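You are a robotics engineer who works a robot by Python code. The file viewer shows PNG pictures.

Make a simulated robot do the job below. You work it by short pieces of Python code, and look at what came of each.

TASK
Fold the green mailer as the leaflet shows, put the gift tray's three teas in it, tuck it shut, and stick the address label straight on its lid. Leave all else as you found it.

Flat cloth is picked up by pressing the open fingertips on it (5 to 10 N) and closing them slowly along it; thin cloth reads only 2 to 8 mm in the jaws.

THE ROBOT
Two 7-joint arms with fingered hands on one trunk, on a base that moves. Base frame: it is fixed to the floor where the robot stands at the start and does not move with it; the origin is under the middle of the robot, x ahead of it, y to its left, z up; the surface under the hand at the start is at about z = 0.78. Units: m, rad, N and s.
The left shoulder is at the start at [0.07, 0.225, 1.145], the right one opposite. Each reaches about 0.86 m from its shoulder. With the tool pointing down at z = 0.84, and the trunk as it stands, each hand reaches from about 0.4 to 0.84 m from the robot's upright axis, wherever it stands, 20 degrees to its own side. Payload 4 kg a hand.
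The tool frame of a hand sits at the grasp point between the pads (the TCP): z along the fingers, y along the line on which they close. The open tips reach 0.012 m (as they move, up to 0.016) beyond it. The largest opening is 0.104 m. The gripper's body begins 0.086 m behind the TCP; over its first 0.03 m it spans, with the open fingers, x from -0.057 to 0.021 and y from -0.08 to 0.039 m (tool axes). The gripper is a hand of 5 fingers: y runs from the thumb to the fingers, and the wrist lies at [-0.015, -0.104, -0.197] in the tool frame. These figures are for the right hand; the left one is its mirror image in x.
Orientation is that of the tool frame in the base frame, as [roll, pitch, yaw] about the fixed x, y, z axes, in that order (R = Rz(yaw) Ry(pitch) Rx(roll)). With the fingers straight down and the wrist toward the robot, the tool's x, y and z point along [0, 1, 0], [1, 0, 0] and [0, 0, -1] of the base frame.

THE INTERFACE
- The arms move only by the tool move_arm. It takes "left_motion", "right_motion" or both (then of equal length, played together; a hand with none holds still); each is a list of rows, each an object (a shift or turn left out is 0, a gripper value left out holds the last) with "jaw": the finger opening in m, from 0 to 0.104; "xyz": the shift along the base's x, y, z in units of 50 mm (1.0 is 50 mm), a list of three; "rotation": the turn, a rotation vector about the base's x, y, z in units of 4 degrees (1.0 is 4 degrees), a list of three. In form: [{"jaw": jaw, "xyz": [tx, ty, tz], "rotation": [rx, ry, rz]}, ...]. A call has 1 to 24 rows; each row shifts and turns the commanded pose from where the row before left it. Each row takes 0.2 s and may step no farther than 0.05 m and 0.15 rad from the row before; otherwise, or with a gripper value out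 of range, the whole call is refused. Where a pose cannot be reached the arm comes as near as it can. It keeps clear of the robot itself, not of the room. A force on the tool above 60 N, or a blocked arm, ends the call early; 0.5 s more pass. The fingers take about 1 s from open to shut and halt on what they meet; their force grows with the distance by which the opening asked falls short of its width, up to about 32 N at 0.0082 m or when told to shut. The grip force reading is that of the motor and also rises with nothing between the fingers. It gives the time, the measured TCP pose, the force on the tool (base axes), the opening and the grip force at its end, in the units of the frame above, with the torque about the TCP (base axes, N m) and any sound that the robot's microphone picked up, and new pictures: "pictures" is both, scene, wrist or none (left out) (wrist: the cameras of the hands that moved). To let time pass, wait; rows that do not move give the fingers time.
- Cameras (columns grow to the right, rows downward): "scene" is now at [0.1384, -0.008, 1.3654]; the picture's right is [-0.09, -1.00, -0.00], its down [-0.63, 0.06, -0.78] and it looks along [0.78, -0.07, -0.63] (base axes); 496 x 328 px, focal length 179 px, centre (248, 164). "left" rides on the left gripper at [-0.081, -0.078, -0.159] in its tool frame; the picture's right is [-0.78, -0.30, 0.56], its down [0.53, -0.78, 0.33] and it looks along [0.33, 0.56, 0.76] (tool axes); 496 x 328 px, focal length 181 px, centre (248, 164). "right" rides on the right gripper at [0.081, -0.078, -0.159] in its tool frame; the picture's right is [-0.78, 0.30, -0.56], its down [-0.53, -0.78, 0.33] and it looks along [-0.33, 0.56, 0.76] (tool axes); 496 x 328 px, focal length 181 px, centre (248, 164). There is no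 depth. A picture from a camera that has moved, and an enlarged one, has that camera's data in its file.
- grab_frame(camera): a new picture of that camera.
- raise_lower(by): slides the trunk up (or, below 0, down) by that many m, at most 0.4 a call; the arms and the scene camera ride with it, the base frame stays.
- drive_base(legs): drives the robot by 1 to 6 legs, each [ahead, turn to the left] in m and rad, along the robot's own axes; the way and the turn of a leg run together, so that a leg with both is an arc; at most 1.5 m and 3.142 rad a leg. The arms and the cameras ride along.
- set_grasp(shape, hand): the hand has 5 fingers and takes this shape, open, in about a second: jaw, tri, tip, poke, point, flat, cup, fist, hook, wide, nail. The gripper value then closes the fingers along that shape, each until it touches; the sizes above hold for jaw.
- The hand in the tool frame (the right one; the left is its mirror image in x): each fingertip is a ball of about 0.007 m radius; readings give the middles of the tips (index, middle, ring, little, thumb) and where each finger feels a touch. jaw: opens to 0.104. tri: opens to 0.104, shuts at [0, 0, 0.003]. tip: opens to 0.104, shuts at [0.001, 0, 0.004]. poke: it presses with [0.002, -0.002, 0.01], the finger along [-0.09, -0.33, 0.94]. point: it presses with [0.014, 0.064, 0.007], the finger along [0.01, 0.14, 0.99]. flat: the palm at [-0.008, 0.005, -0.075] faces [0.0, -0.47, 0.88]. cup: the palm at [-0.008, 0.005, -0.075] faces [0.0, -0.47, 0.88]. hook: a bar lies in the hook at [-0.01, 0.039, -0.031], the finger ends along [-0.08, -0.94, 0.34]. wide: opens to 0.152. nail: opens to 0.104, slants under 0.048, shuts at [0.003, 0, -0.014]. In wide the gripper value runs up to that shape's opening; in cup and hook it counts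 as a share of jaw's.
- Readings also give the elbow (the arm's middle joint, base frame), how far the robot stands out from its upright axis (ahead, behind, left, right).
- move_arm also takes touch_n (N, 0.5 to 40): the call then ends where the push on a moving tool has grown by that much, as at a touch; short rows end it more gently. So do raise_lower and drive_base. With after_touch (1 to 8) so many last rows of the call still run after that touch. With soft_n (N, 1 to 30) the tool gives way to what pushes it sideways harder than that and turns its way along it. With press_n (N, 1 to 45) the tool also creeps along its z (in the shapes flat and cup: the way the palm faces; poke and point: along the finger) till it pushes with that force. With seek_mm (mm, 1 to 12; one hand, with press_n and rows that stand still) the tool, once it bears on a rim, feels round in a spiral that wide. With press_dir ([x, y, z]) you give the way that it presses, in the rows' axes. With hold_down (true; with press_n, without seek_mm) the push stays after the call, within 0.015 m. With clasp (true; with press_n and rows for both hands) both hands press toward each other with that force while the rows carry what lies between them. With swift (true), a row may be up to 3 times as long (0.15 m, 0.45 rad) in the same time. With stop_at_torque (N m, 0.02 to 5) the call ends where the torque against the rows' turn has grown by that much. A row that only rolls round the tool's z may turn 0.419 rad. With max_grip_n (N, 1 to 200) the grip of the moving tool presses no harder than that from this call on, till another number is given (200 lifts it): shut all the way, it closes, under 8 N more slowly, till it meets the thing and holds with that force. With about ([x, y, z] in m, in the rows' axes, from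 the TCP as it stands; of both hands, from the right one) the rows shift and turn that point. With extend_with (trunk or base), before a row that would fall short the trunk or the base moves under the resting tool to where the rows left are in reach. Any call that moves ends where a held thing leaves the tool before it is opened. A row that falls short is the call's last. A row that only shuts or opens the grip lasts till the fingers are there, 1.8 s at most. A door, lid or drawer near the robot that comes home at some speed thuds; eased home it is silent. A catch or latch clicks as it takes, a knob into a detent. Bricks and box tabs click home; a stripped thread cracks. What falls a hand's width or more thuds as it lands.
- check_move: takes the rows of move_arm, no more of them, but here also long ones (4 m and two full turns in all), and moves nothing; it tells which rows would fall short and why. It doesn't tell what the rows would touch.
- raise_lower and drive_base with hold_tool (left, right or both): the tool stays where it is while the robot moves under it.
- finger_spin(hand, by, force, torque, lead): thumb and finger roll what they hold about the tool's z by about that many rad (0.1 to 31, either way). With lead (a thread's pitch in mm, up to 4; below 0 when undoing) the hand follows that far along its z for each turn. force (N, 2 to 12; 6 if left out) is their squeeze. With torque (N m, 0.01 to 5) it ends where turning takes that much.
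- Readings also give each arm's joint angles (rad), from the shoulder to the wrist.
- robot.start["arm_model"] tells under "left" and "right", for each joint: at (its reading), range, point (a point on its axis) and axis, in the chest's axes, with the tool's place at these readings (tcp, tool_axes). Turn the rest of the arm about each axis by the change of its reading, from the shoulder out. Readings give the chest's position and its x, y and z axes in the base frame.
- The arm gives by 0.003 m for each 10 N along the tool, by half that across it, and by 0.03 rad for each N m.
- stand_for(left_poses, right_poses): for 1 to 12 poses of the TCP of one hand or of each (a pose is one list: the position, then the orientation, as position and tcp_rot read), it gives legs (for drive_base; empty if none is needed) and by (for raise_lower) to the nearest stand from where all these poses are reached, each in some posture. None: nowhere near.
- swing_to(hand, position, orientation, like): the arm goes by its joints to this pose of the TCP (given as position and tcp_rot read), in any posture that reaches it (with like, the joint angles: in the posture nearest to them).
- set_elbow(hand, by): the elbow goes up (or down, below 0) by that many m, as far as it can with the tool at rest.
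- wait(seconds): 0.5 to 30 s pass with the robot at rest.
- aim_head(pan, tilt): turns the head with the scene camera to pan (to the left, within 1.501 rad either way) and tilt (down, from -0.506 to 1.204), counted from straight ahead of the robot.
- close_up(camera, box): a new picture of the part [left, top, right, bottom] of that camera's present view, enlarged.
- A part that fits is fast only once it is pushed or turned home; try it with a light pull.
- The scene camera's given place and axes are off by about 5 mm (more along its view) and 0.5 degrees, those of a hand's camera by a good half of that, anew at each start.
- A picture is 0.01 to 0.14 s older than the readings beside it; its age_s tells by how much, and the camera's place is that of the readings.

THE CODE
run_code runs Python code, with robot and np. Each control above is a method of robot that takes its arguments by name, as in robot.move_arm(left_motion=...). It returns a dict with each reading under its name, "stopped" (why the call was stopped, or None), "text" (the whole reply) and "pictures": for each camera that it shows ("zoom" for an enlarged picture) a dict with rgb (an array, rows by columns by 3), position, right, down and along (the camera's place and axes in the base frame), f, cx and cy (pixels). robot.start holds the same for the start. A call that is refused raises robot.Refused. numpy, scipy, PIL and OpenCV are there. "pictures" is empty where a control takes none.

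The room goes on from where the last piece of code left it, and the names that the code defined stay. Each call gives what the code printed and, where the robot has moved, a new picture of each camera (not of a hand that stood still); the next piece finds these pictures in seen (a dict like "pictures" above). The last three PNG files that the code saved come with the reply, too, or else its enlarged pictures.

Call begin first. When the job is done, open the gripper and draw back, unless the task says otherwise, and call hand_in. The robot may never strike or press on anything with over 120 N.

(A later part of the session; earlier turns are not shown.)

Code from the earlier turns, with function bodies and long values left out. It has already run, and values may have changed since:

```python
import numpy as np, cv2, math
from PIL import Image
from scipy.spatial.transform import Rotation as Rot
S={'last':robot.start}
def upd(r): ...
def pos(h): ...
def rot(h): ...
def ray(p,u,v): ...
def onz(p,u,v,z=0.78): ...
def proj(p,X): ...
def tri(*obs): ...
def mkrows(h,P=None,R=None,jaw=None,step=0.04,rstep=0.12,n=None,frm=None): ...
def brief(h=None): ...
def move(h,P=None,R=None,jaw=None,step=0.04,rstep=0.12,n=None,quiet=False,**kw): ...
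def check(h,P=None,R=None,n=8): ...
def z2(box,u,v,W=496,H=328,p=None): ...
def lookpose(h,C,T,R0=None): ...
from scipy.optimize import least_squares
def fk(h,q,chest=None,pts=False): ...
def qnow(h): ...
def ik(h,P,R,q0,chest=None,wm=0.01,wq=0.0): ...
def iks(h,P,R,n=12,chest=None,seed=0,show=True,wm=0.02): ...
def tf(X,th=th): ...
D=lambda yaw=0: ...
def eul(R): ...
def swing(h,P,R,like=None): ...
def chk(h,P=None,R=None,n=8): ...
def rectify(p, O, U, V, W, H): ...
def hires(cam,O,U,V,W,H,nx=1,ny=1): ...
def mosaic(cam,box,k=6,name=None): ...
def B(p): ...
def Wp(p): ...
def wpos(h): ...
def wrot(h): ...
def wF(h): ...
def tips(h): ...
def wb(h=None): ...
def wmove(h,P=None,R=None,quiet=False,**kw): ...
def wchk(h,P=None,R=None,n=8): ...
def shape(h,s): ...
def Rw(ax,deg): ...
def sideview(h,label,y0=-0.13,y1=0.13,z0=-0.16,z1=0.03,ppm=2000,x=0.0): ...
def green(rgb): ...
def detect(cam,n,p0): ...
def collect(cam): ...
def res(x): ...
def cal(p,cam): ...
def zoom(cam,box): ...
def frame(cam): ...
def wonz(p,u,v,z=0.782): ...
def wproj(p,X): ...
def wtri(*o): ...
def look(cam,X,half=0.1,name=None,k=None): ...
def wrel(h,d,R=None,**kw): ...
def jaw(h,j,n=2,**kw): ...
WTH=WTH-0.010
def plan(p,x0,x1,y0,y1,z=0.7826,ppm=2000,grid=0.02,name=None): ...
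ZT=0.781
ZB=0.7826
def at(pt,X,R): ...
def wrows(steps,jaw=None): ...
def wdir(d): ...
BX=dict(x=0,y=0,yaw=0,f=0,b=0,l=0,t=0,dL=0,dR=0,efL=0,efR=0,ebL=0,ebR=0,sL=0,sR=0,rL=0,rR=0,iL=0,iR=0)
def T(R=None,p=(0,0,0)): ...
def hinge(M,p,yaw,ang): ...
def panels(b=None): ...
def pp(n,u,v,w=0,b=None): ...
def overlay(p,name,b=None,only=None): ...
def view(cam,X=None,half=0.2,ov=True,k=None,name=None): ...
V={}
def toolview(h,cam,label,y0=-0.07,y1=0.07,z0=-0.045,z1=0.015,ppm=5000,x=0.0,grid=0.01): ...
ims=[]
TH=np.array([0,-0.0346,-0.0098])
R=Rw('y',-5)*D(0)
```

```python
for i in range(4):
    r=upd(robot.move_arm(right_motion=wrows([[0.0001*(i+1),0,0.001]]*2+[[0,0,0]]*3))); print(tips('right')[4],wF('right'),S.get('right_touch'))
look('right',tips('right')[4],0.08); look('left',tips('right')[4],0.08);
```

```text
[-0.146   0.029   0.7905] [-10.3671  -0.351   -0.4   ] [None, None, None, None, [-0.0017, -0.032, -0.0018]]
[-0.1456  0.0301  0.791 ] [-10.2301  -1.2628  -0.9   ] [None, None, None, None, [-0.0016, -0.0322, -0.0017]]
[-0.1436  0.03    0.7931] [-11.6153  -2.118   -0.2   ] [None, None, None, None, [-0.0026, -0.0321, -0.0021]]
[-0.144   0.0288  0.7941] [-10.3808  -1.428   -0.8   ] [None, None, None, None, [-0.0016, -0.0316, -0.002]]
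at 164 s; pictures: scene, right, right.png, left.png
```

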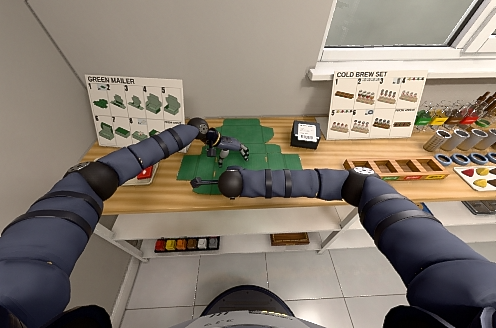

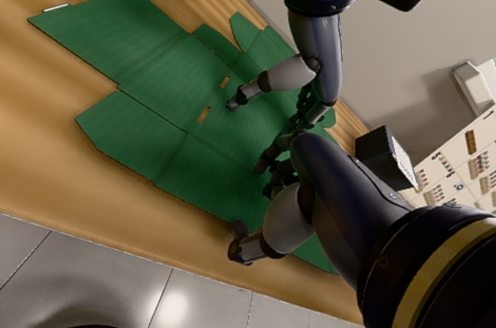

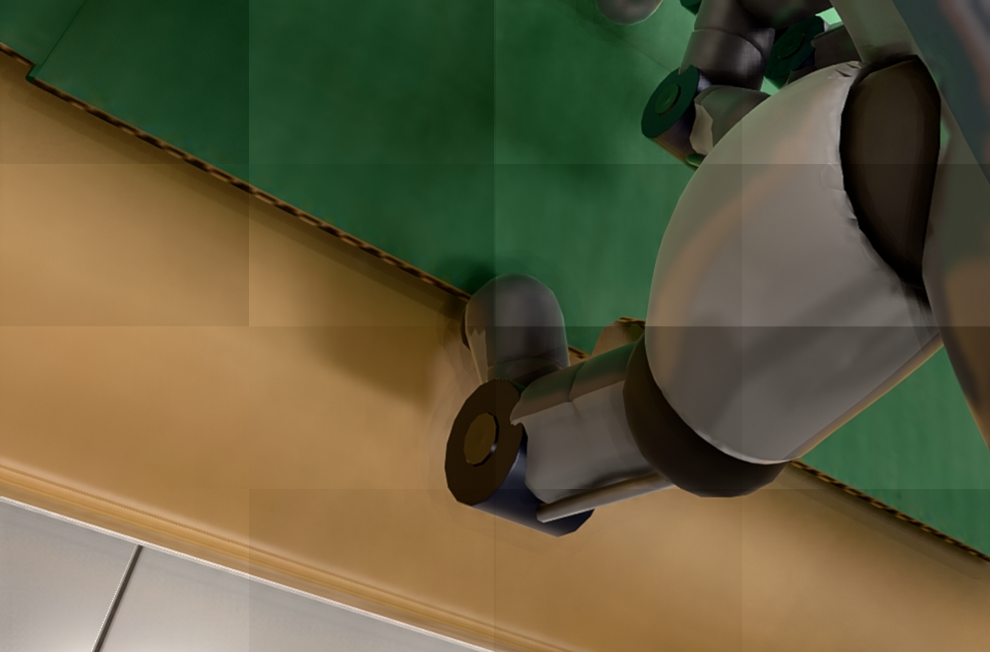

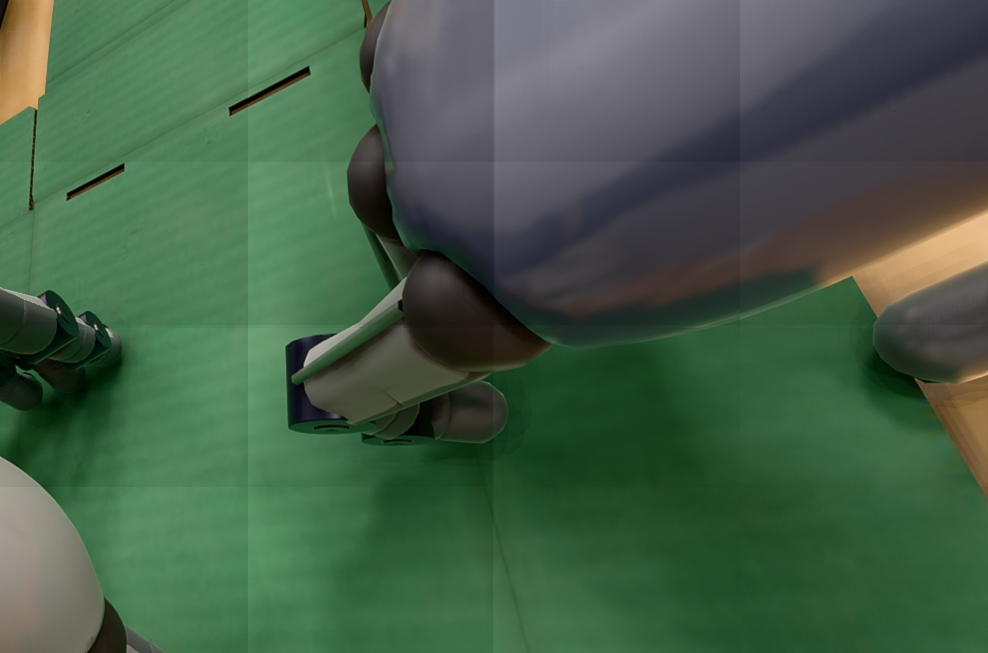

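```python
def arc(h,point,axis,deg,n,shift=(0,0,0),hold=2,**kw):
    a=np.array(axis,float)*deg/n
    rows=wrows([list(np.array(shift)/n)+list(a)]*n+[[0,0,0]]*hold)
    return upd(robot.move_arm(**{h+'_motion':rows},about=list(map(float,B(point)-pos(h))),**kw))
for i in range(4):
    r=arc('right',[-0.072,0.029,ZB],[0,1,0],5,4,hold=3); print(tips('right')[[0,4]].ravel(),wF('right'),S.get('right_touch'),r['stopped'],[l for l in r['text'].split('\n') if 'short' in l])
view('right',[-0.1,0.08,0.79],0.15); view('scene',None,0.3);
```

```text
[-0.0718  0.0287  0.8008 -0.1407  0.0293  0.8013] [-9.3038 -1.4417 -2.    ] [None, None, None, None, [-0.0033, -0.0321, -0.0021]] None []
[-0.0704  0.0289  0.8019 -0.1383  0.0304  0.8081] [-9.2765  0.7122 -0.4   ] [None, None, None, None, [-0.0017, -0.0329, -0.0019]] None []
[-0.0649  0.0276  0.8015 -0.1326  0.0297  0.8132] [-0.7319 -0.6035 -0.2   ] [None, None, None, None, [-0.0017, -0.0329, -0.0019]] None []
[-0.0637  0.0275  0.8025 -0.13    0.0298  0.8204] [0.3373 0.2371 0.2   ] [None, None, None, None, [-0.0017, -0.0329, -0.0019]] None []
at 174 s; pictures: scene, right, right.png, scene.png
```

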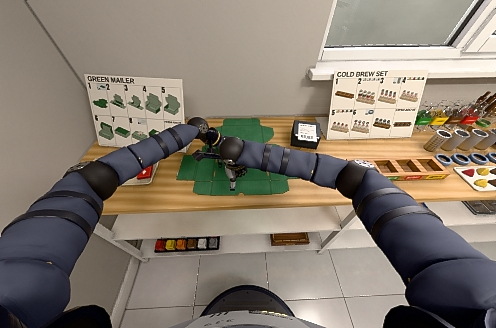

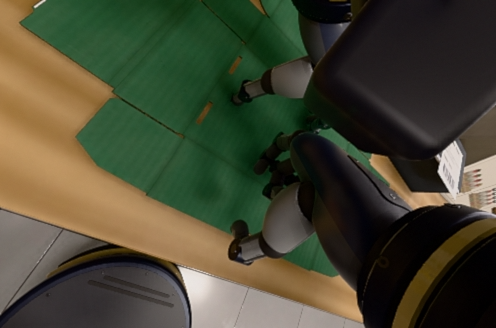

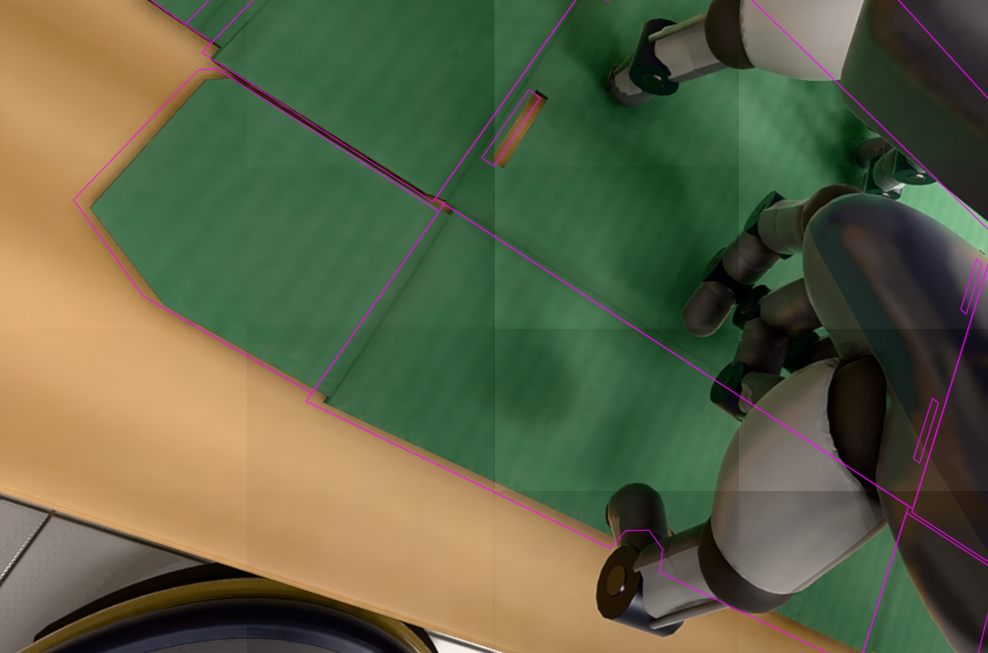

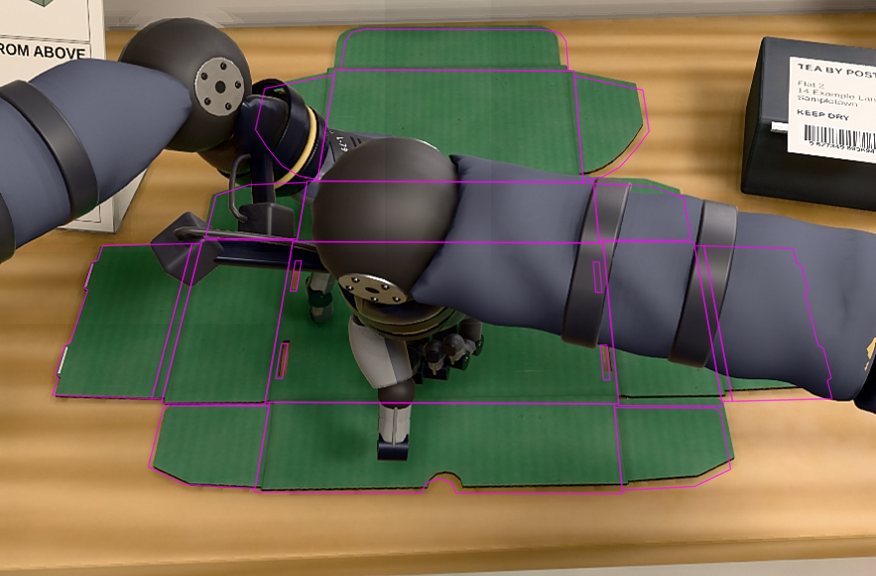

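```python
def upd(r):
    for k in ('left_touch','right_touch'): S.pop(k,None)
    for k,v in r.items():
        if k!='pictures': S[k]=v
    S['last']=r
    return r
arc('right',[-0.072,0.029,ZB],[0,1,0],-20,6,shift=(-0.01,0,0.02))
wmove('right',[-0.16,-0.08,0.88],D(0)); wmove('right',[-0.12,-0.3,0.98],D(30))
upd(robot.aim_head(pan=0,tilt=0.95))
p=mosaic('scene',[90,100,420,220],3)
plan(p,-0.25,0.4,-0.55,0.55,z=ZT,ppm=1400,name='p1.png');
```

```text
right Wp [-0.1616 -0.079   0.8811] y [ 1. -0.  0.] z [ 0.  0. -1.] F [-1.2  0.7  0.2] gap 0.0536 g 0.2 nail q [ 1.21  0.53 -1.44  2.2   0.64 -1.71  1.54]
t 179.0 stopped: None ['left_touch: [-, [0.0073, 0.0602, 0.0119], -, -, [-0.0042, -0.0641, 0.0079]]']
right Wp [-0.1198 -0.3005  0.9806] y [0.87 0.5  0.  ] z [ 0.01 -0.   -1.  ] F [ 0.1 -0.4 -0.1] gap 0.0536 g 0.0 nail q [ 1.39  1.3  -1.24  2.08  1.43 -1.11  0.29]
t 181.0 stopped: None ['left_touch: [-, [0.0069, 0.0604, 0.0122], -, -, [-0.004, -0.0636, 0.008]]']
at 183 s; pictures: scene, right, p1.png
```

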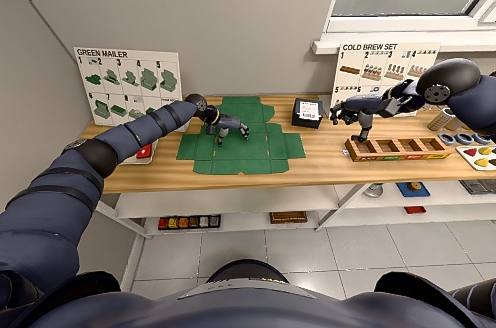

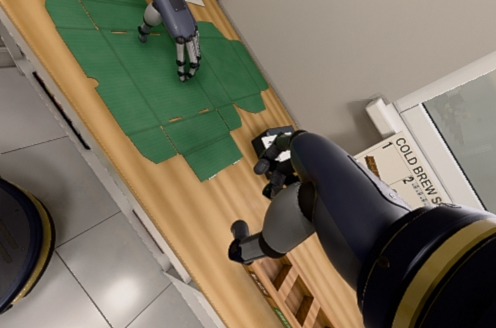

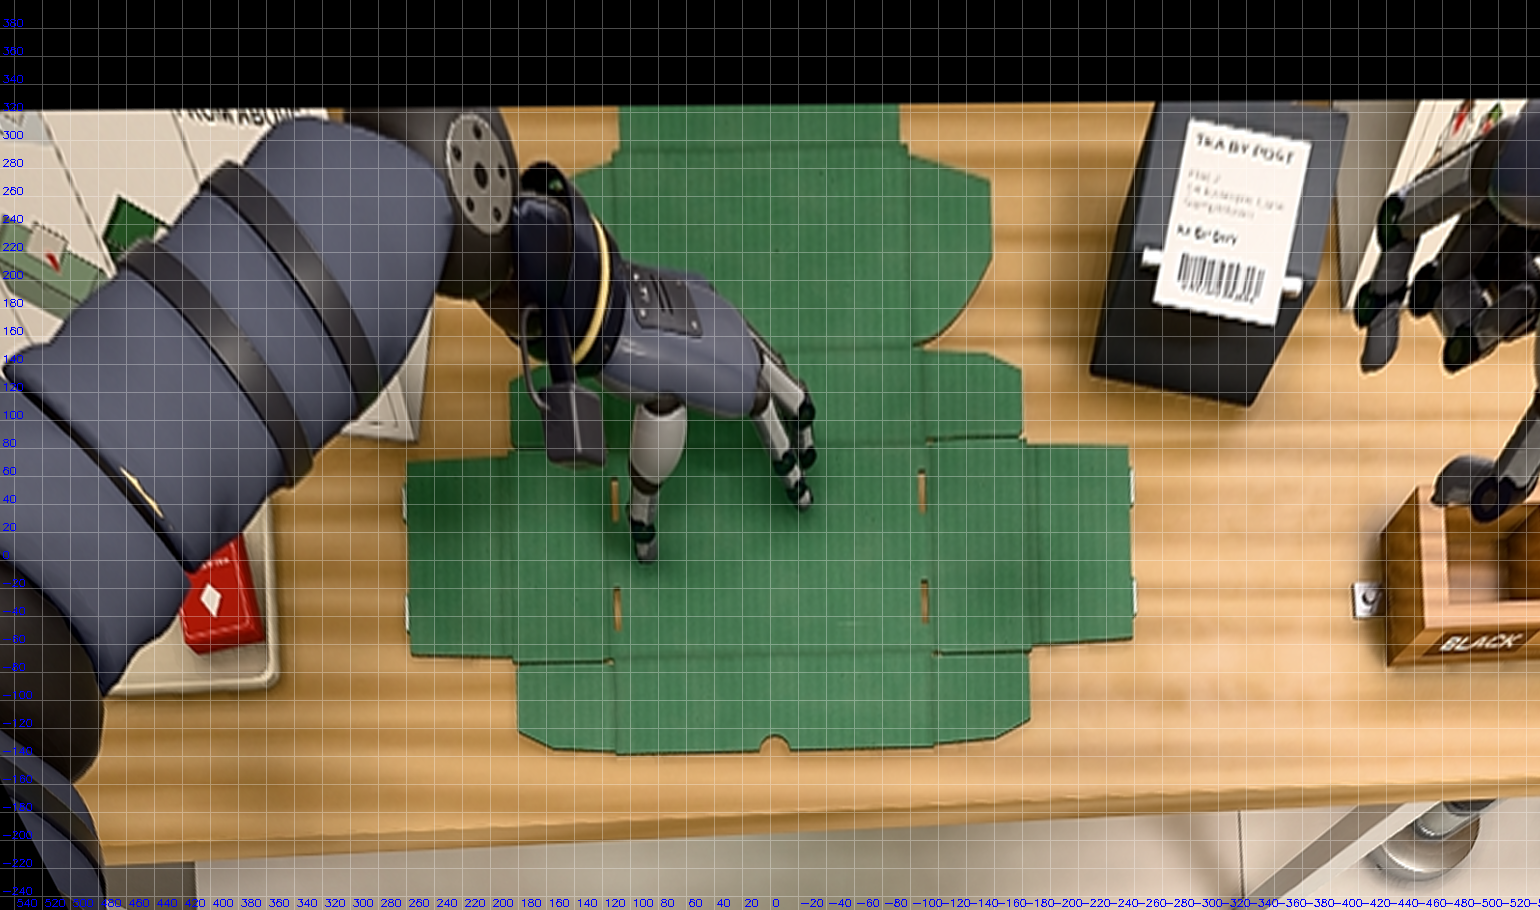

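```python
r=upd(robot.move_arm(left_motion=[{}]*5,press_n=8)); wb('left')
r=arc('left',[0.007,0.003,ZB],[0,0,1],1.45,18,shift=(-0.143,-0.003,0),press_n=8); wb('left')
WO=B([-0.136,0,0]); WTH=WTH+np.radians(2.75); RW=Rot.from_euler('z',WTH)
print(WO,np.degrees(WTH),Wp([S['robot x, y, heading'][0],S['robot x, y, heading'][1],0]),np.degrees(S['robot x, y, heading'][2]-WTH))
wmove('left',wpos('left')+[0,0,0.02],step=0.005); wmove('left',[0.0,0.27,0.99],D(-30))
view('scene',[0.08,0,0.78],0.36);
```

```text
left Wp [0.0168 0.0351 0.7935] y [ 0.35 -0.94  0.02] z [ 0.02 -0.02 -1.  ] F [ 1.8 -0.7  9.2] gap 0.0919 g 0.0 jaw q [ 1.18  0.44 -1.35  1.16  1.62 -0.91 -0.69]
t 186.0 stopped: None ['left_touch: [-, [0.0077, 0.06, 0.0109], -, -, [-0.0044, -0.0625, 0.0074]]']
left Wp [-0.1265  0.0314  0.7932] y [ 0.37 -0.93  0.02] z [ 0.02 -0.02 -1.  ] F [3.6 0.  8.7] gap 0.0915 g 0.0 jaw q [ 1.08  0.73 -1.41  1.84  1.25 -0.83 -0.14]
t 190.2 stopped: None ['left_touch: [-, [0.0074, 0.0596, 0.0122], -, -, [-0.0028, -0.0608, 0.0091]]']
[ 0.5144 -0.0637  0.    ] -18.322957795130822 [-0.479  -0.0072  0.    ] -2.5327059476311415
left Wp [0.0073 0.0326 0.8081] y [ 0.33 -0.94  0.03] z [ 0.02 -0.02 -1.  ] F [ 0.2 -0.8 -0.3] gap 0.1001 g 0.1 jaw q [ 1.09  0.75 -1.4   1.88  1.25 -0.86 -0.11]
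t 191.5 stopped: None []
left Wp [0.0048 0.2706 0.9891] y [ 0.87 -0.5  -0.  ] z [-0.  0. -1.] F [-0.1 -0.  -0.6] gap 0.1001 g 0.0 jaw q [ 1.28  1.4  -1.09  2.14  1.47 -1.14  0.28]
t 193.7 stopped: None []
at 194 s; pictures: scene, left, scene.png
```

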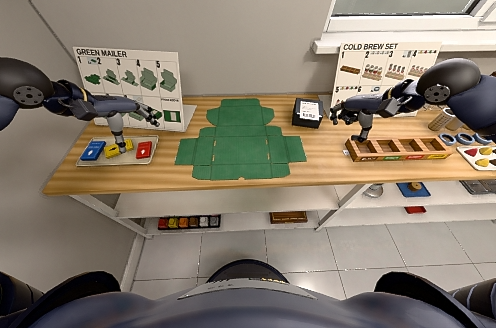

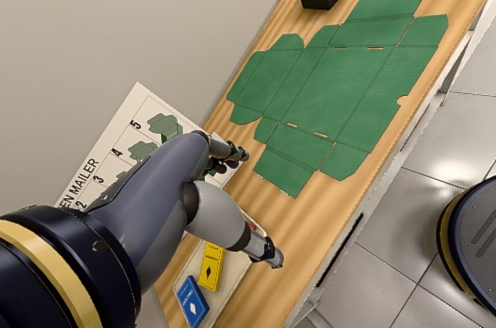

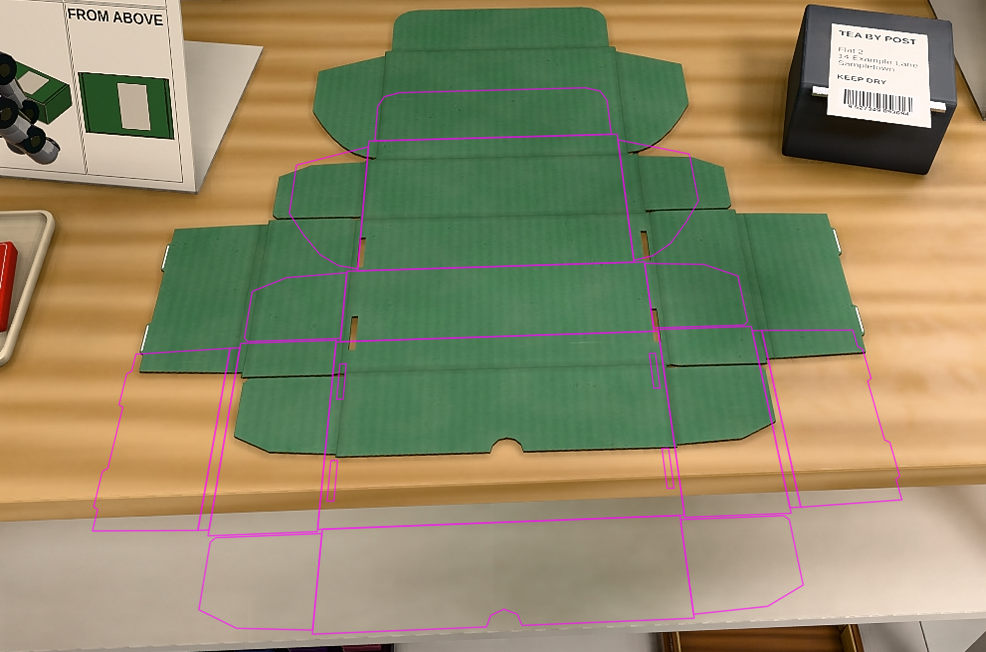

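```python
r=upd(robot.drive_base(legs=[[0,np.radians(2.5)],[-0.15,0]])); 
def rpos(): 
    x=S['robot x, y, heading']; return Wp([x[0],x[1],0])[:2],np.degrees(x[2]-WTH)
print(rpos(),r['stopped'])
upd(robot.aim_head(pan=0,tilt=0.8))
shape('left','flat'); print(S['left_fingertips'])
FLm=np.array([0.011,0.1018,-0.015])
R=D(-30)
P=at(FLm,[0.15,0.0,0.84],R)
if wchk('left',P,R): wmove('left',P,R); wmove('left',P-[0,0,0.035],R)
r=wrel('left',[0,0,-0.03],touch_n=3,step=0.002); print(tips('left'))
r=upd(robot.move_arm(left_motion=[{}]*5,press_n=6,press_dir=[0,0,-1])); wb('left'); print(tips('left'))
```

```text
(array([-0.6277, -0.0018]), np.float64(-0.06898742856860277)) None
[[-0.0109, 0.0946, -0.0229], [0.0105, 0.1017, -0.0144], [0.032, 0.0913, -0.0176], [0.0527, 0.0718, -0.032], [-0.0491, 0.051, -0.0438]]
every row is in reach
left Wp [0.0562 0.0422 0.8251] y [ 0.87 -0.5   0.  ] z [ 0. -0. -1.] F [ 0.1  0.6 -0.3] gap 0.0959 g 0.1 flat q [ 1.21  0.34 -1.29  1.18  1.   -0.95  0.33]
t 200.6 stopped: None []
left Wp [0.0558 0.0417 0.7876] y [ 0.86 -0.5   0.  ] z [ 0.  0. -1.] F [ 0.3  0.2 -1. ] gap 0.0959 g 0.1 flat q [ 1.14  0.32 -1.31  1.1   0.98 -0.87  0.29]
t 201.5 stopped: None []
left Wp [0.0573 0.0414 0.7668] y [ 0.87 -0.5   0.01] z [ 0.01 -0.01 -1.  ] F [ 0.4 -0.3  2.5] gap 0.0959 g 0.0 flat q [ 1.11  0.31 -1.31  1.07  0.96 -0.82  0.28]
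t 205.0 stopped: stopped in row 15 (left hand): the force on the tool changed by as much as was asked; the commanded pose now lies on the row's line, as far along as the tool got ['left_touch: [-, [0.0115, 0.1073, -0.0147], -, -, -]', "stopped in row 15 (left hand): the force on the tool changed by as much as was asked; the commanded pose now lies on the row's line, as far along as the tool got"]
[[ 0.1349 -0.0161  0.7927]
 [ 0.1549 -0.0018  0.7887]
 [ 0.157   0.021   0.7913]
 [ 0.148   0.0523  0.8011]
 [ 0.0846 -0.0223  0.8146]]
left Wp [0.0558 0.0421 0.7659] y [ 0.86 -0.5   0.02] z [ 0.01 -0.01 -1.  ] F [0.6 0.6 5. ] gap 0.0959 g 0.0 flat q [ 1.1   0.3  -1.3   1.06  0.96 -0.81  0.28]
t 206.5 stopped: None ['left_touch: [-, [0.0113, 0.1071, -0.0153], -, -, -]']
[[ 0.1332 -0.0155  0.7921]
 [ 0.1536 -0.0021  0.7886]
 [ 0.1554  0.0215  0.7907]
 [ 0.1465  0.0529  0.8004]
 [ 0.0829 -0.0216  0.8139]]
at 206 s; pictures: scene, right, left
```

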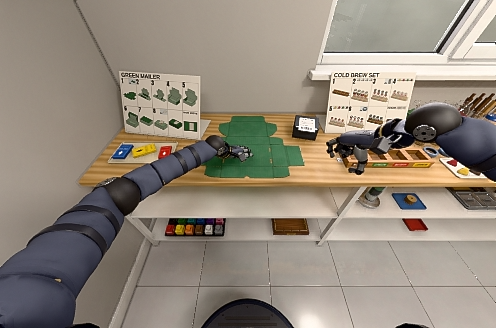

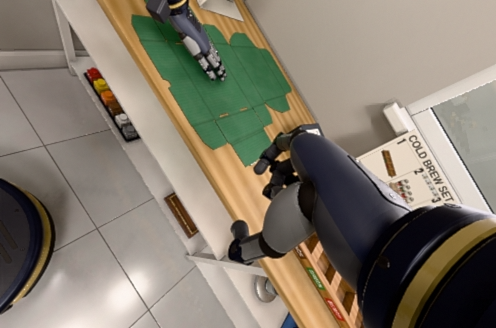

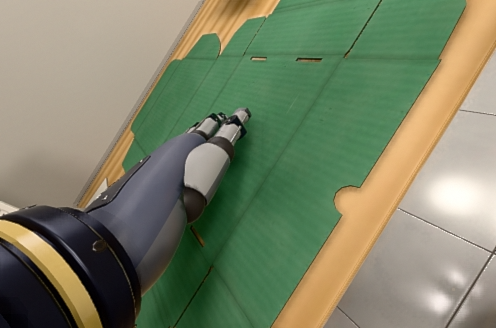

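```python
from scipy import ndimage as ndi
def edgemap(p):
    g=green(cv2.GaussianBlur(p['rgb'],(3,3),0))
    sd=ndi.distance_transform_edt(g)-ndi.distance_transform_edt(~g); sd=sd-0.5*np.sign(sd)
    return sd
def samples(b,names,ds=0.008):
    out=[]
    for n,(M,poly) in panels(b).items():
        if n not in names: continue
        for i in range(len(poly)):
            a=np.array(poly[i]);c=np.array(poly[(i+1)%len(poly)])
            if a[0]==0 and c[0]==0: continue
            if n in('f','b') and abs(abs(a[1])-.113)<1e-6 and a[1]==c[1]: continue
            if n[0]=='s' and not n.startswith('slot') and a[0]==c[0]: continue
            k=max(1,int(np.linalg.norm(c-a)/ds))
            for t in (np.arange(k)+0.5)/k: out.append((M@np.r_[a+(c-a)*t,0,1])[:3])
    return np.array(out)
def wprojN(p,X):
    d=RW.apply(X)+WO-p['position']; a=d@p['along']
    return np.c_[p['cx']+p['f']*(d@p['right'])/a,p['cy']+p['f']*(d@p['down'])/a],a
def autofit(ps,keys,names,scales=(0.01,0.003,0.001)):
    E=[edgemap(p) for p in ps]; sc=np.array([0.001 if k in 'xyz' else 0.5 for k in keys])
    def f(x):
        b=dict(BX); b.update(zip(keys,x*sc)); X=samples(b,names); out=[]
        for p,e in zip(ps,E):
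            uv,a=wprojN(p,X); v=ndi.map_coordinates(e,[uv[:,1]-.5,uv[:,0]-.5],order=1,mode='nearest')*a/p['f']
            ok=(uv[:,0]>0)&(uv[:,1]>0)&(uv[:,0]<e.shape[1])&(uv[:,1]<e.shape[0])&(a>0)
            out.append(np.where(ok,v,0.02))
        return np.concatenate(out)
    x=np.array([BX[k] for k in keys])/sc
    for s_ in scales: x=least_squares(f,x,loss='arctan',f_scale=s_,diff_step=None,x_scale=1.0,jac='2-point').x
    BX.update(zip(keys,map(float,x*sc))); r=f(x); print({k:round(BX[k],4) for k in keys},'inliers %.2f'%np.mean(np.abs(r)<0.0012))
FLAT=['f','efL','efR','sL','sR','iL','iR','ebL','ebR','dL','dR','t','slotLf','slotLb','slotRf','slotRb']
BX['x']=0.12
autofit([view('right',[0.15,0,0.78],0.36,ov=False),view('scene',[0.15,0,0.78],0.36,ov=False)],['x','y','yaw'],FLAT)
r=upd(robot.move_arm(left_motion=wrows([[-0.005,0,0]]*10),press_n=6,press_dir=[0,0,-1])); wb('left')
BX['x']-=0.04
autofit([view('right',[0.15,0,0.78],0.36,ov=False),view('scene',[0.15,0,0.78],0.36,ov=False)],['x','y','yaw'],FLAT)
overlay(V['scene'],'scene.png');overlay(V['right'],'right.png')
```

```text
{'x': 0.1186, 'y': -0.0055, 'yaw': -0.5907} inliers 0.57
left Wp [0.0092 0.0418 0.7655] y [ 0.87 -0.5   0.03] z [ 0.02 -0.01 -1.  ] F [2.9 0.8 6.4] gap 0.0959 g 0.1 flat q [ 1.04  0.42 -1.31  1.34  0.81 -0.87  0.47]
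t 208.8 stopped: None ['left_touch: [-, [0.0094, 0.1064, -0.0148], -, -, -]']
{'x': 0.1058, 'y': -0.0051, 'yaw': -0.586} inliers 0.60
at 209 s; pictures: scene, left, scene.png, right.png
```

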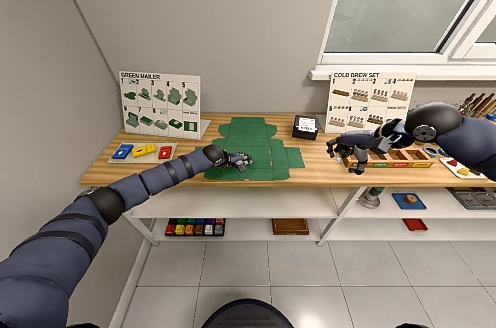

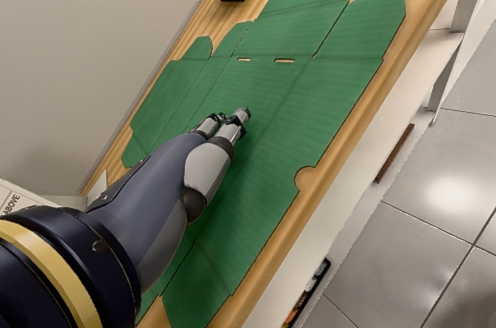

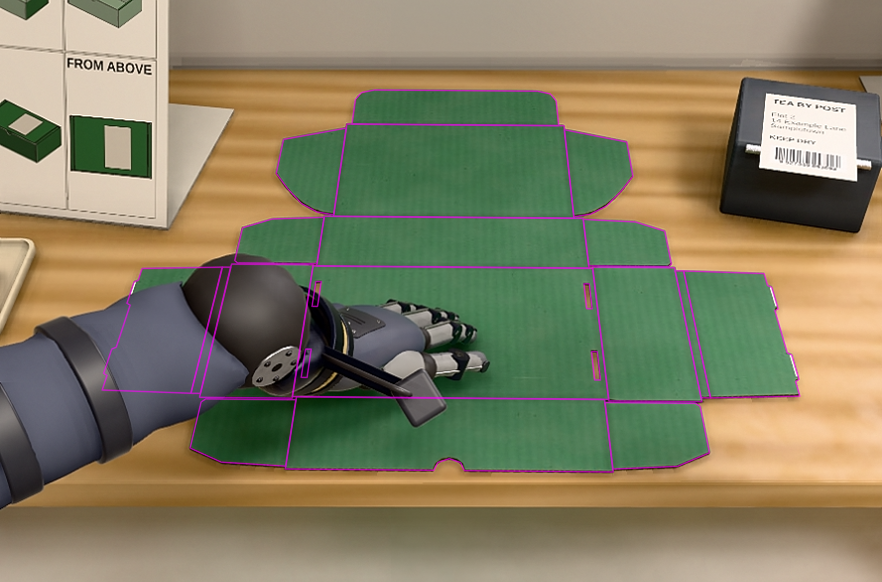

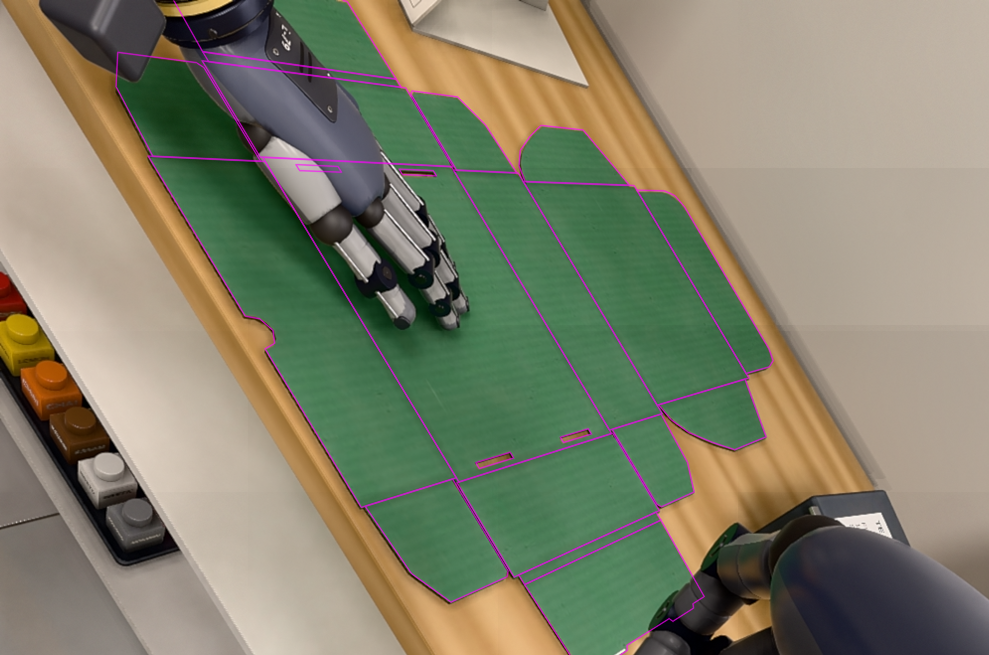

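```python
wmove('left',wpos('left')+[0,0,0.07])
shape('left','point'); shape('right','point')
PT={'right':np.array([0.0142,0.064,-0.0004]),'left':np.array([-0.0142,0.064,-0.0004])}
def both(PL=None,RL=None,PR=None,RR=None,n=None,step=0.04,rstep=0.12,jl=None,jr=None,hold=0,**kw):
    a=lambda P,R:(None if P is None else B(P),None if R is None else RW*R)
    if n is None: n=max(len(mkrows('left',*a(PL,RL),step=step,rstep=rstep)),len(mkrows('right',*a(PR,RR),step=step,rstep=rstep)))
    L=mkrows('left',*a(PL,RL),jaw=jl,n=n)+[{}]*hold;Rr=mkrows('right',*a(PR,RR),jaw=jr,n=n)+[{}]*hold
    for i in range(0,len(L),24):
        r=upd(robot.move_arm(left_motion=L[i:i+24],right_motion=Rr[i:i+24],**kw))
        if r['stopped']: break
    wb(); return r
RL=Rw('y',-8)*D(0);RR=Rw('y',-8)*D(0)
XL=pp('base',0.086,0.213);XR=pp('base',0.086,-0.213); print(XL,XR)
PL=at(PT['left'],[XL[0],XL[1],0.83],RL);PR=at(PT['right'],[XR[0],XR[1],0.83],RR)
if wchk('left',PL-[0,0,0.04],RL) and wchk('right',PR-[0,0,0.04],RR):
    both(PL+[-0.03,0,0.03],RL,PR+[-0.03,0,0.04],RR); both(PL-[0,0,0.03],RL,PR-[0,0,0.03],RR)
print(tips('left')[0],tips('right')[0])
view('left',tips('left')[0],0.12);view('right',tips('right')[0],0.12);
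```

```text
left Wp [0.0035 0.0438 0.8268] y [ 0.86 -0.5  -0.  ] z [-0. -0. -1.] F [0.7 0.4 1. ] gap 0.0959 g 0.2 flat q [ 1.12  0.45 -1.26  1.45  0.89 -1.03  0.47]
t 209.7 stopped: None []
[0.194  0.207  0.7826] [ 0.1896 -0.219   0.7826]
every row is in reach
every row is in reach
left Wp [0.1009 0.2219 0.8581] y [0.99 0.   0.14] z [ 0.14  0.   -0.99] F [-0.8 -1.  -0.2] gap 0.0001 g 0.0 point q [ 1.13  0.6  -1.15  1.27  0.69 -0.97  0.73]
right Wp [ 0.0948 -0.2338  0.8639] y [ 0.99 -0.    0.13] z [ 0.13 -0.   -0.99] F [ 0.1 -0.1  0.4] gap 0.0964 g 0.2 point q [ 1.24  0.65 -1.33  1.31  0.76 -0.94  0.82]
t 214.2 stopped: None []
left Wp [0.1319 0.2198 0.789 ] y [ 0.99 -0.    0.13] z [ 0.13  0.   -0.99] F [ 0.1 -0.2  0.2] gap 0.0001 g 0.1 point q [ 1.1   0.46 -1.2   0.96  0.7  -0.78  0.65]
right Wp [ 0.1257 -0.2342  0.7941] y [ 0.99 -0.    0.14] z [ 0.14  0.01 -0.99] F [-0.2 -0.1  0.8] gap 0.0964 g 0.1 point q [ 1.17  0.52 -1.36  1.02  0.76 -0.74  0.76]
t 215.9 stopped: None []
[0.1941 0.206  0.7971] [ 0.1876 -0.2201  0.8034]
at 216 s; pictures: scene, right, left, left.png, right.png
```

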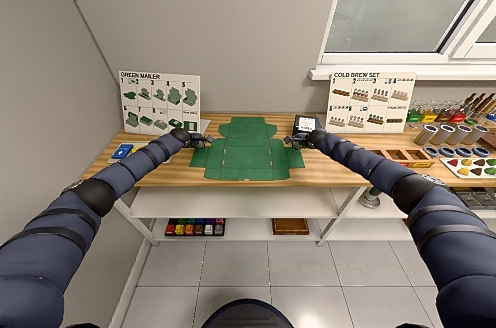

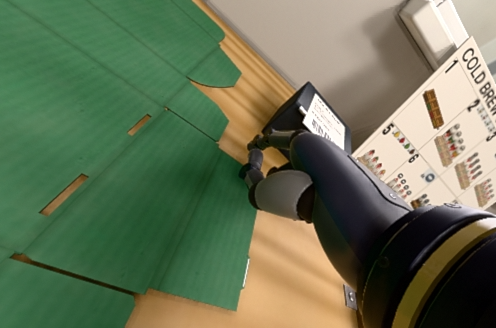

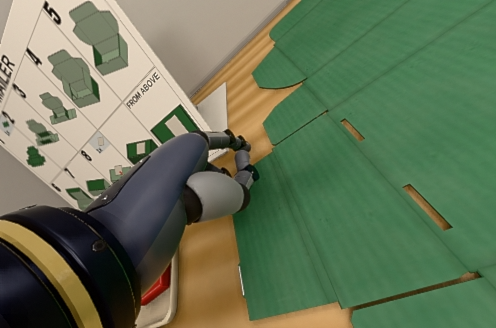

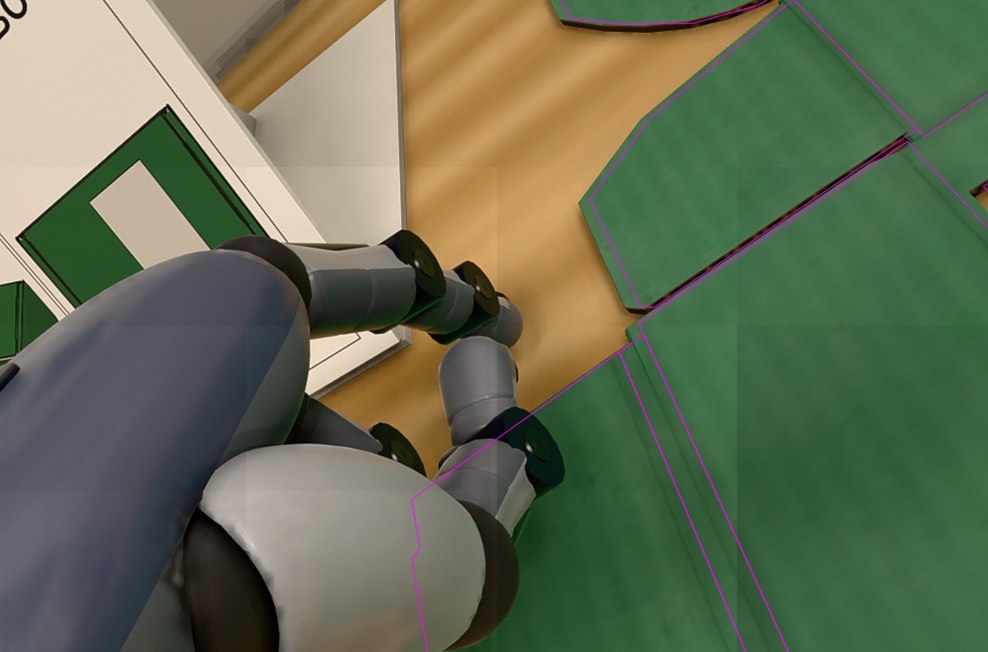

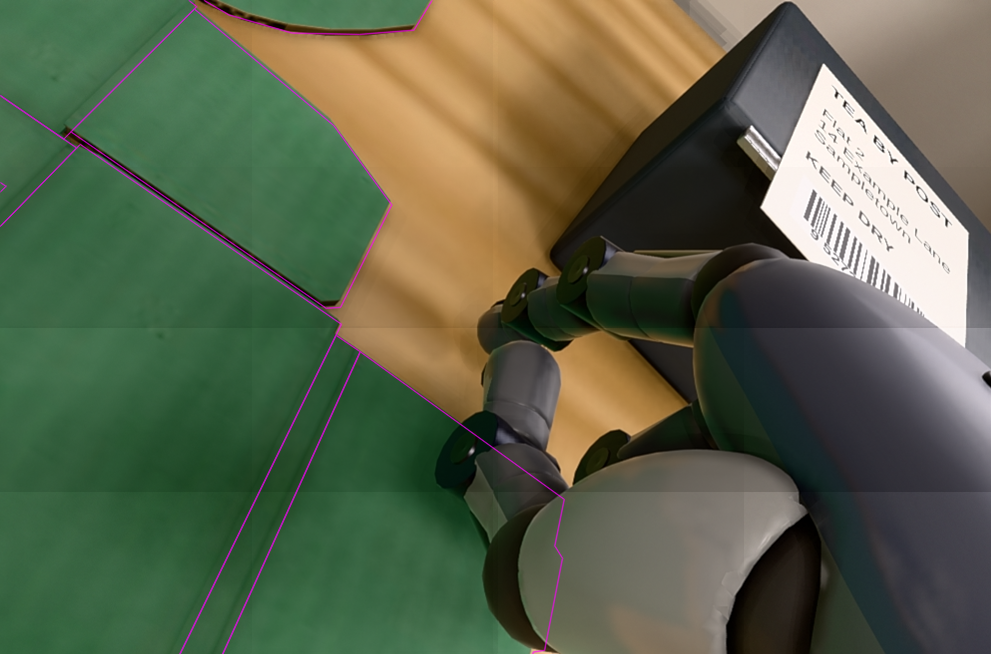

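```python
for h in ('left','right'):
    wrel(h,[-0.004,0,0.791-tips(h)[0][2]],quiet=True)
r=upd(robot.move_arm(left_motion=[{}]*8,right_motion=[{}]*8,press_n=2.5,press_dir=[0,0,-1])); wb(); print(tips('left')[0],tips('right')[0])
dl=0.13-tips('left')[0][0];dr=0.13-tips('right')[0][0]
r=upd(robot.move_arm(left_motion=wrows([[dl/15,0,0]]*15),right_motion=wrows([[dr/15,0,0]]*15),press_n=2.5,press_dir=[0,0,-1])); wb(); print(tips('left')[0],tips('right')[0])
BX['x']=0.055;BX['yaw']=0
autofit([view('scene',[0.15,0,0.78],0.36,ov=False)],['x','y','yaw'],FLAT); overlay(V['scene'],'scene.png')
```

```text
left Wp [0.1264 0.2212 0.7764] y [ 0.99 -0.    0.14] z [ 0.14  0.   -0.99] F [-0.5 -0.4  1.8] gap 0.0001 g 0.0 point q [ 1.08  0.47 -1.19  0.96  0.68 -0.75  0.67]
right Wp [ 0.1227 -0.2342  0.7753] y [ 0.99 -0.    0.15] z [ 0.15  0.01 -0.99] F [-0.9 -0.6  3.3] gap 0.0 g 0.0 point q [ 1.14  0.51 -1.36  1.    0.72 -0.7   0.78]
t 219.1 stopped: None ['left_touch: [[-0.0146, 0.0636, 0.0048], -, -, -, -]', 'right_touch: [[0.0141, 0.0631, 0.0051], -, -, -, -]']
[0.1886 0.2073 0.7847] [ 0.1844 -0.221   0.7852]
left Wp [0.0693 0.2195 0.7762] y [ 0.99 -0.    0.14] z [ 0.14  0.   -0.99] F [1.3 0.9 3.5] gap 0.096 g 0.0 point q [ 0.98  0.63 -1.17  1.32  0.55 -0.87  0.85]
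right Wp [ 0.069  -0.2348  0.776 ] y [ 0.99 -0.    0.15] z [ 0.15  0.01 -0.99] F [1.2 0.4 3.4] gap 0.0959 g 0.0 point q [ 1.07  0.66 -1.34  1.32  0.58 -0.81  0.95]
t 222.6 stopped: None ['left_touch: [[-0.0136, 0.0603, 0.005], -, -, -, -]', 'right_touch: [[0.0136, 0.0589, 0.0053], -, -, -, -]']
[0.1305 0.2054 0.7843] [ 0.1298 -0.2219  0.7845]
{'x': 0.0554, 'y': -0.0053, 'yaw': -0.1434} inliers 0.76
at 223 s; pictures: scene, right, left, scene.png
```

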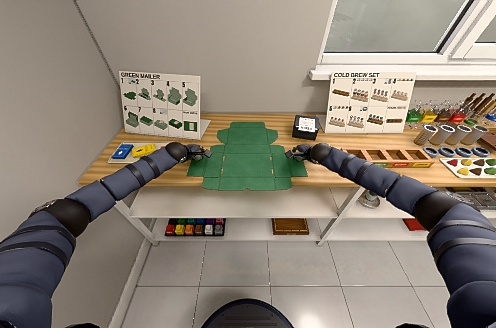

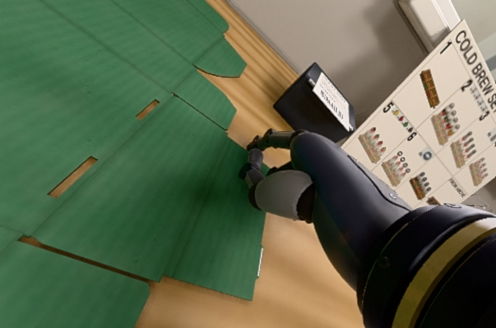

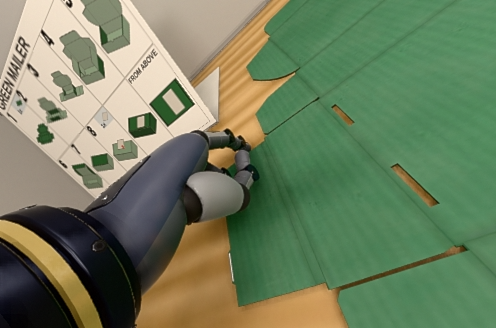

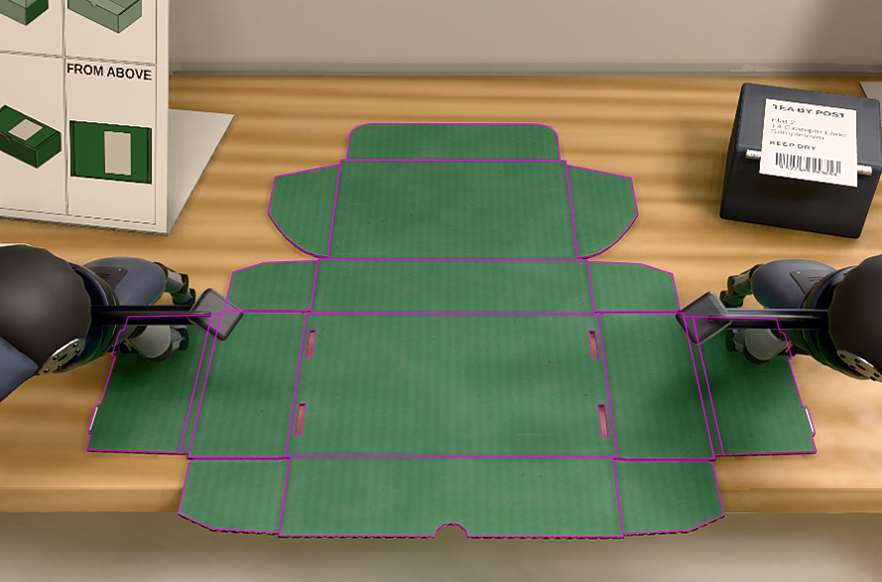

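```python
r=upd(robot.move_arm(left_motion=wrows([[-0.055/14,0,0]]*14),right_motion=wrows([[-0.055/14,0,0]]*14),press_n=2.5,press_dir=[0,0,-1])); wb()
both(wpos('left')+[0.004,0,0.02],None,wpos('right')+[0.004,0,0.02],None,step=0.006)
both([-0.1,0.2,0.9],D(-15),[-0.02,-0.3,0.92],D(45))
BX['x']=0.0
autofit([view('scene',[0.1,0,0.78],0.36,ov=False),view('left',[0.05,0,0.78],0.36,ov=False),view('right',[0.05,0,0.78],0.36,ov=False)],['x','y','yaw','z'] if BX.setdefault('z',ZB) else 0,FLAT)
for c in ('scene','left','right'): overlay(V[c],c+'.png')
```

```text
left Wp [0.0145 0.2189 0.7759] y [ 0.99 -0.    0.14] z [ 0.14  0.   -0.99] F [1.3 0.2 2.4] gap 0.0 g 0.0 point q [ 0.88  0.74 -1.15  1.58  0.46 -0.96  0.96]
right Wp [ 0.0142 -0.2353  0.7757] y [ 0.99 -0.    0.15] z [ 0.15  0.01 -0.99] F [ 1.5 -0.2  2.6] gap 0.0 g 0.2 point q [ 0.99  0.79 -1.31  1.58  0.48 -0.9   1.07]
t 225.9 stopped: None ['left_touch: [[-0.0142, 0.0604, 0.005], -, -, -, -]', 'right_touch: [[0.014, 0.0626, 0.0049], -, -, -, -]']
left Wp [0.0185 0.219  0.7935] y [ 0.99 -0.    0.14] z [ 0.14  0.   -0.99] F [-0.3  0.1 -0.1] gap 0.0958 g 0.0 point q [ 0.92  0.75 -1.14  1.59  0.5  -1.    0.93]
right Wp [ 0.0182 -0.2362  0.7944] y [ 0.99 -0.    0.15] z [ 0.15  0.01 -0.99] F [-0.   0.4 -0.3] gap 0.0 g 0.1 point q [ 1.02  0.79 -1.3   1.59  0.53 -0.93  1.04]
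t 227.8 stopped: None []
left Wp [-0.1009  0.2007  0.9019] y [ 0.96 -0.26 -0.  ] z [-0. -0. -1.] F [ 0.3  0.5 -0.1] gap 0.0958 g 0.0 point q [ 1.04  1.   -1.08  2.06  0.91 -1.23  0.75]
right Wp [-0.0195 -0.298   0.9221] y [0.7  0.71 0.  ] z [ 0.  0. -1.] F [-0.2 -0.4 -0.3] gap 0.0 g 0.0 point q [ 1.31  1.01 -1.27  1.48  1.66 -1.03 -0.4 ]
t 229.8 stopped: None []
{'x': 0.001, 'y': -0.0056, 'yaw': -0.2467, 'z': 0.7817} inliers 0.63
at 230 s; pictures: scene, right, left, scene.png, left.png, right.png
```

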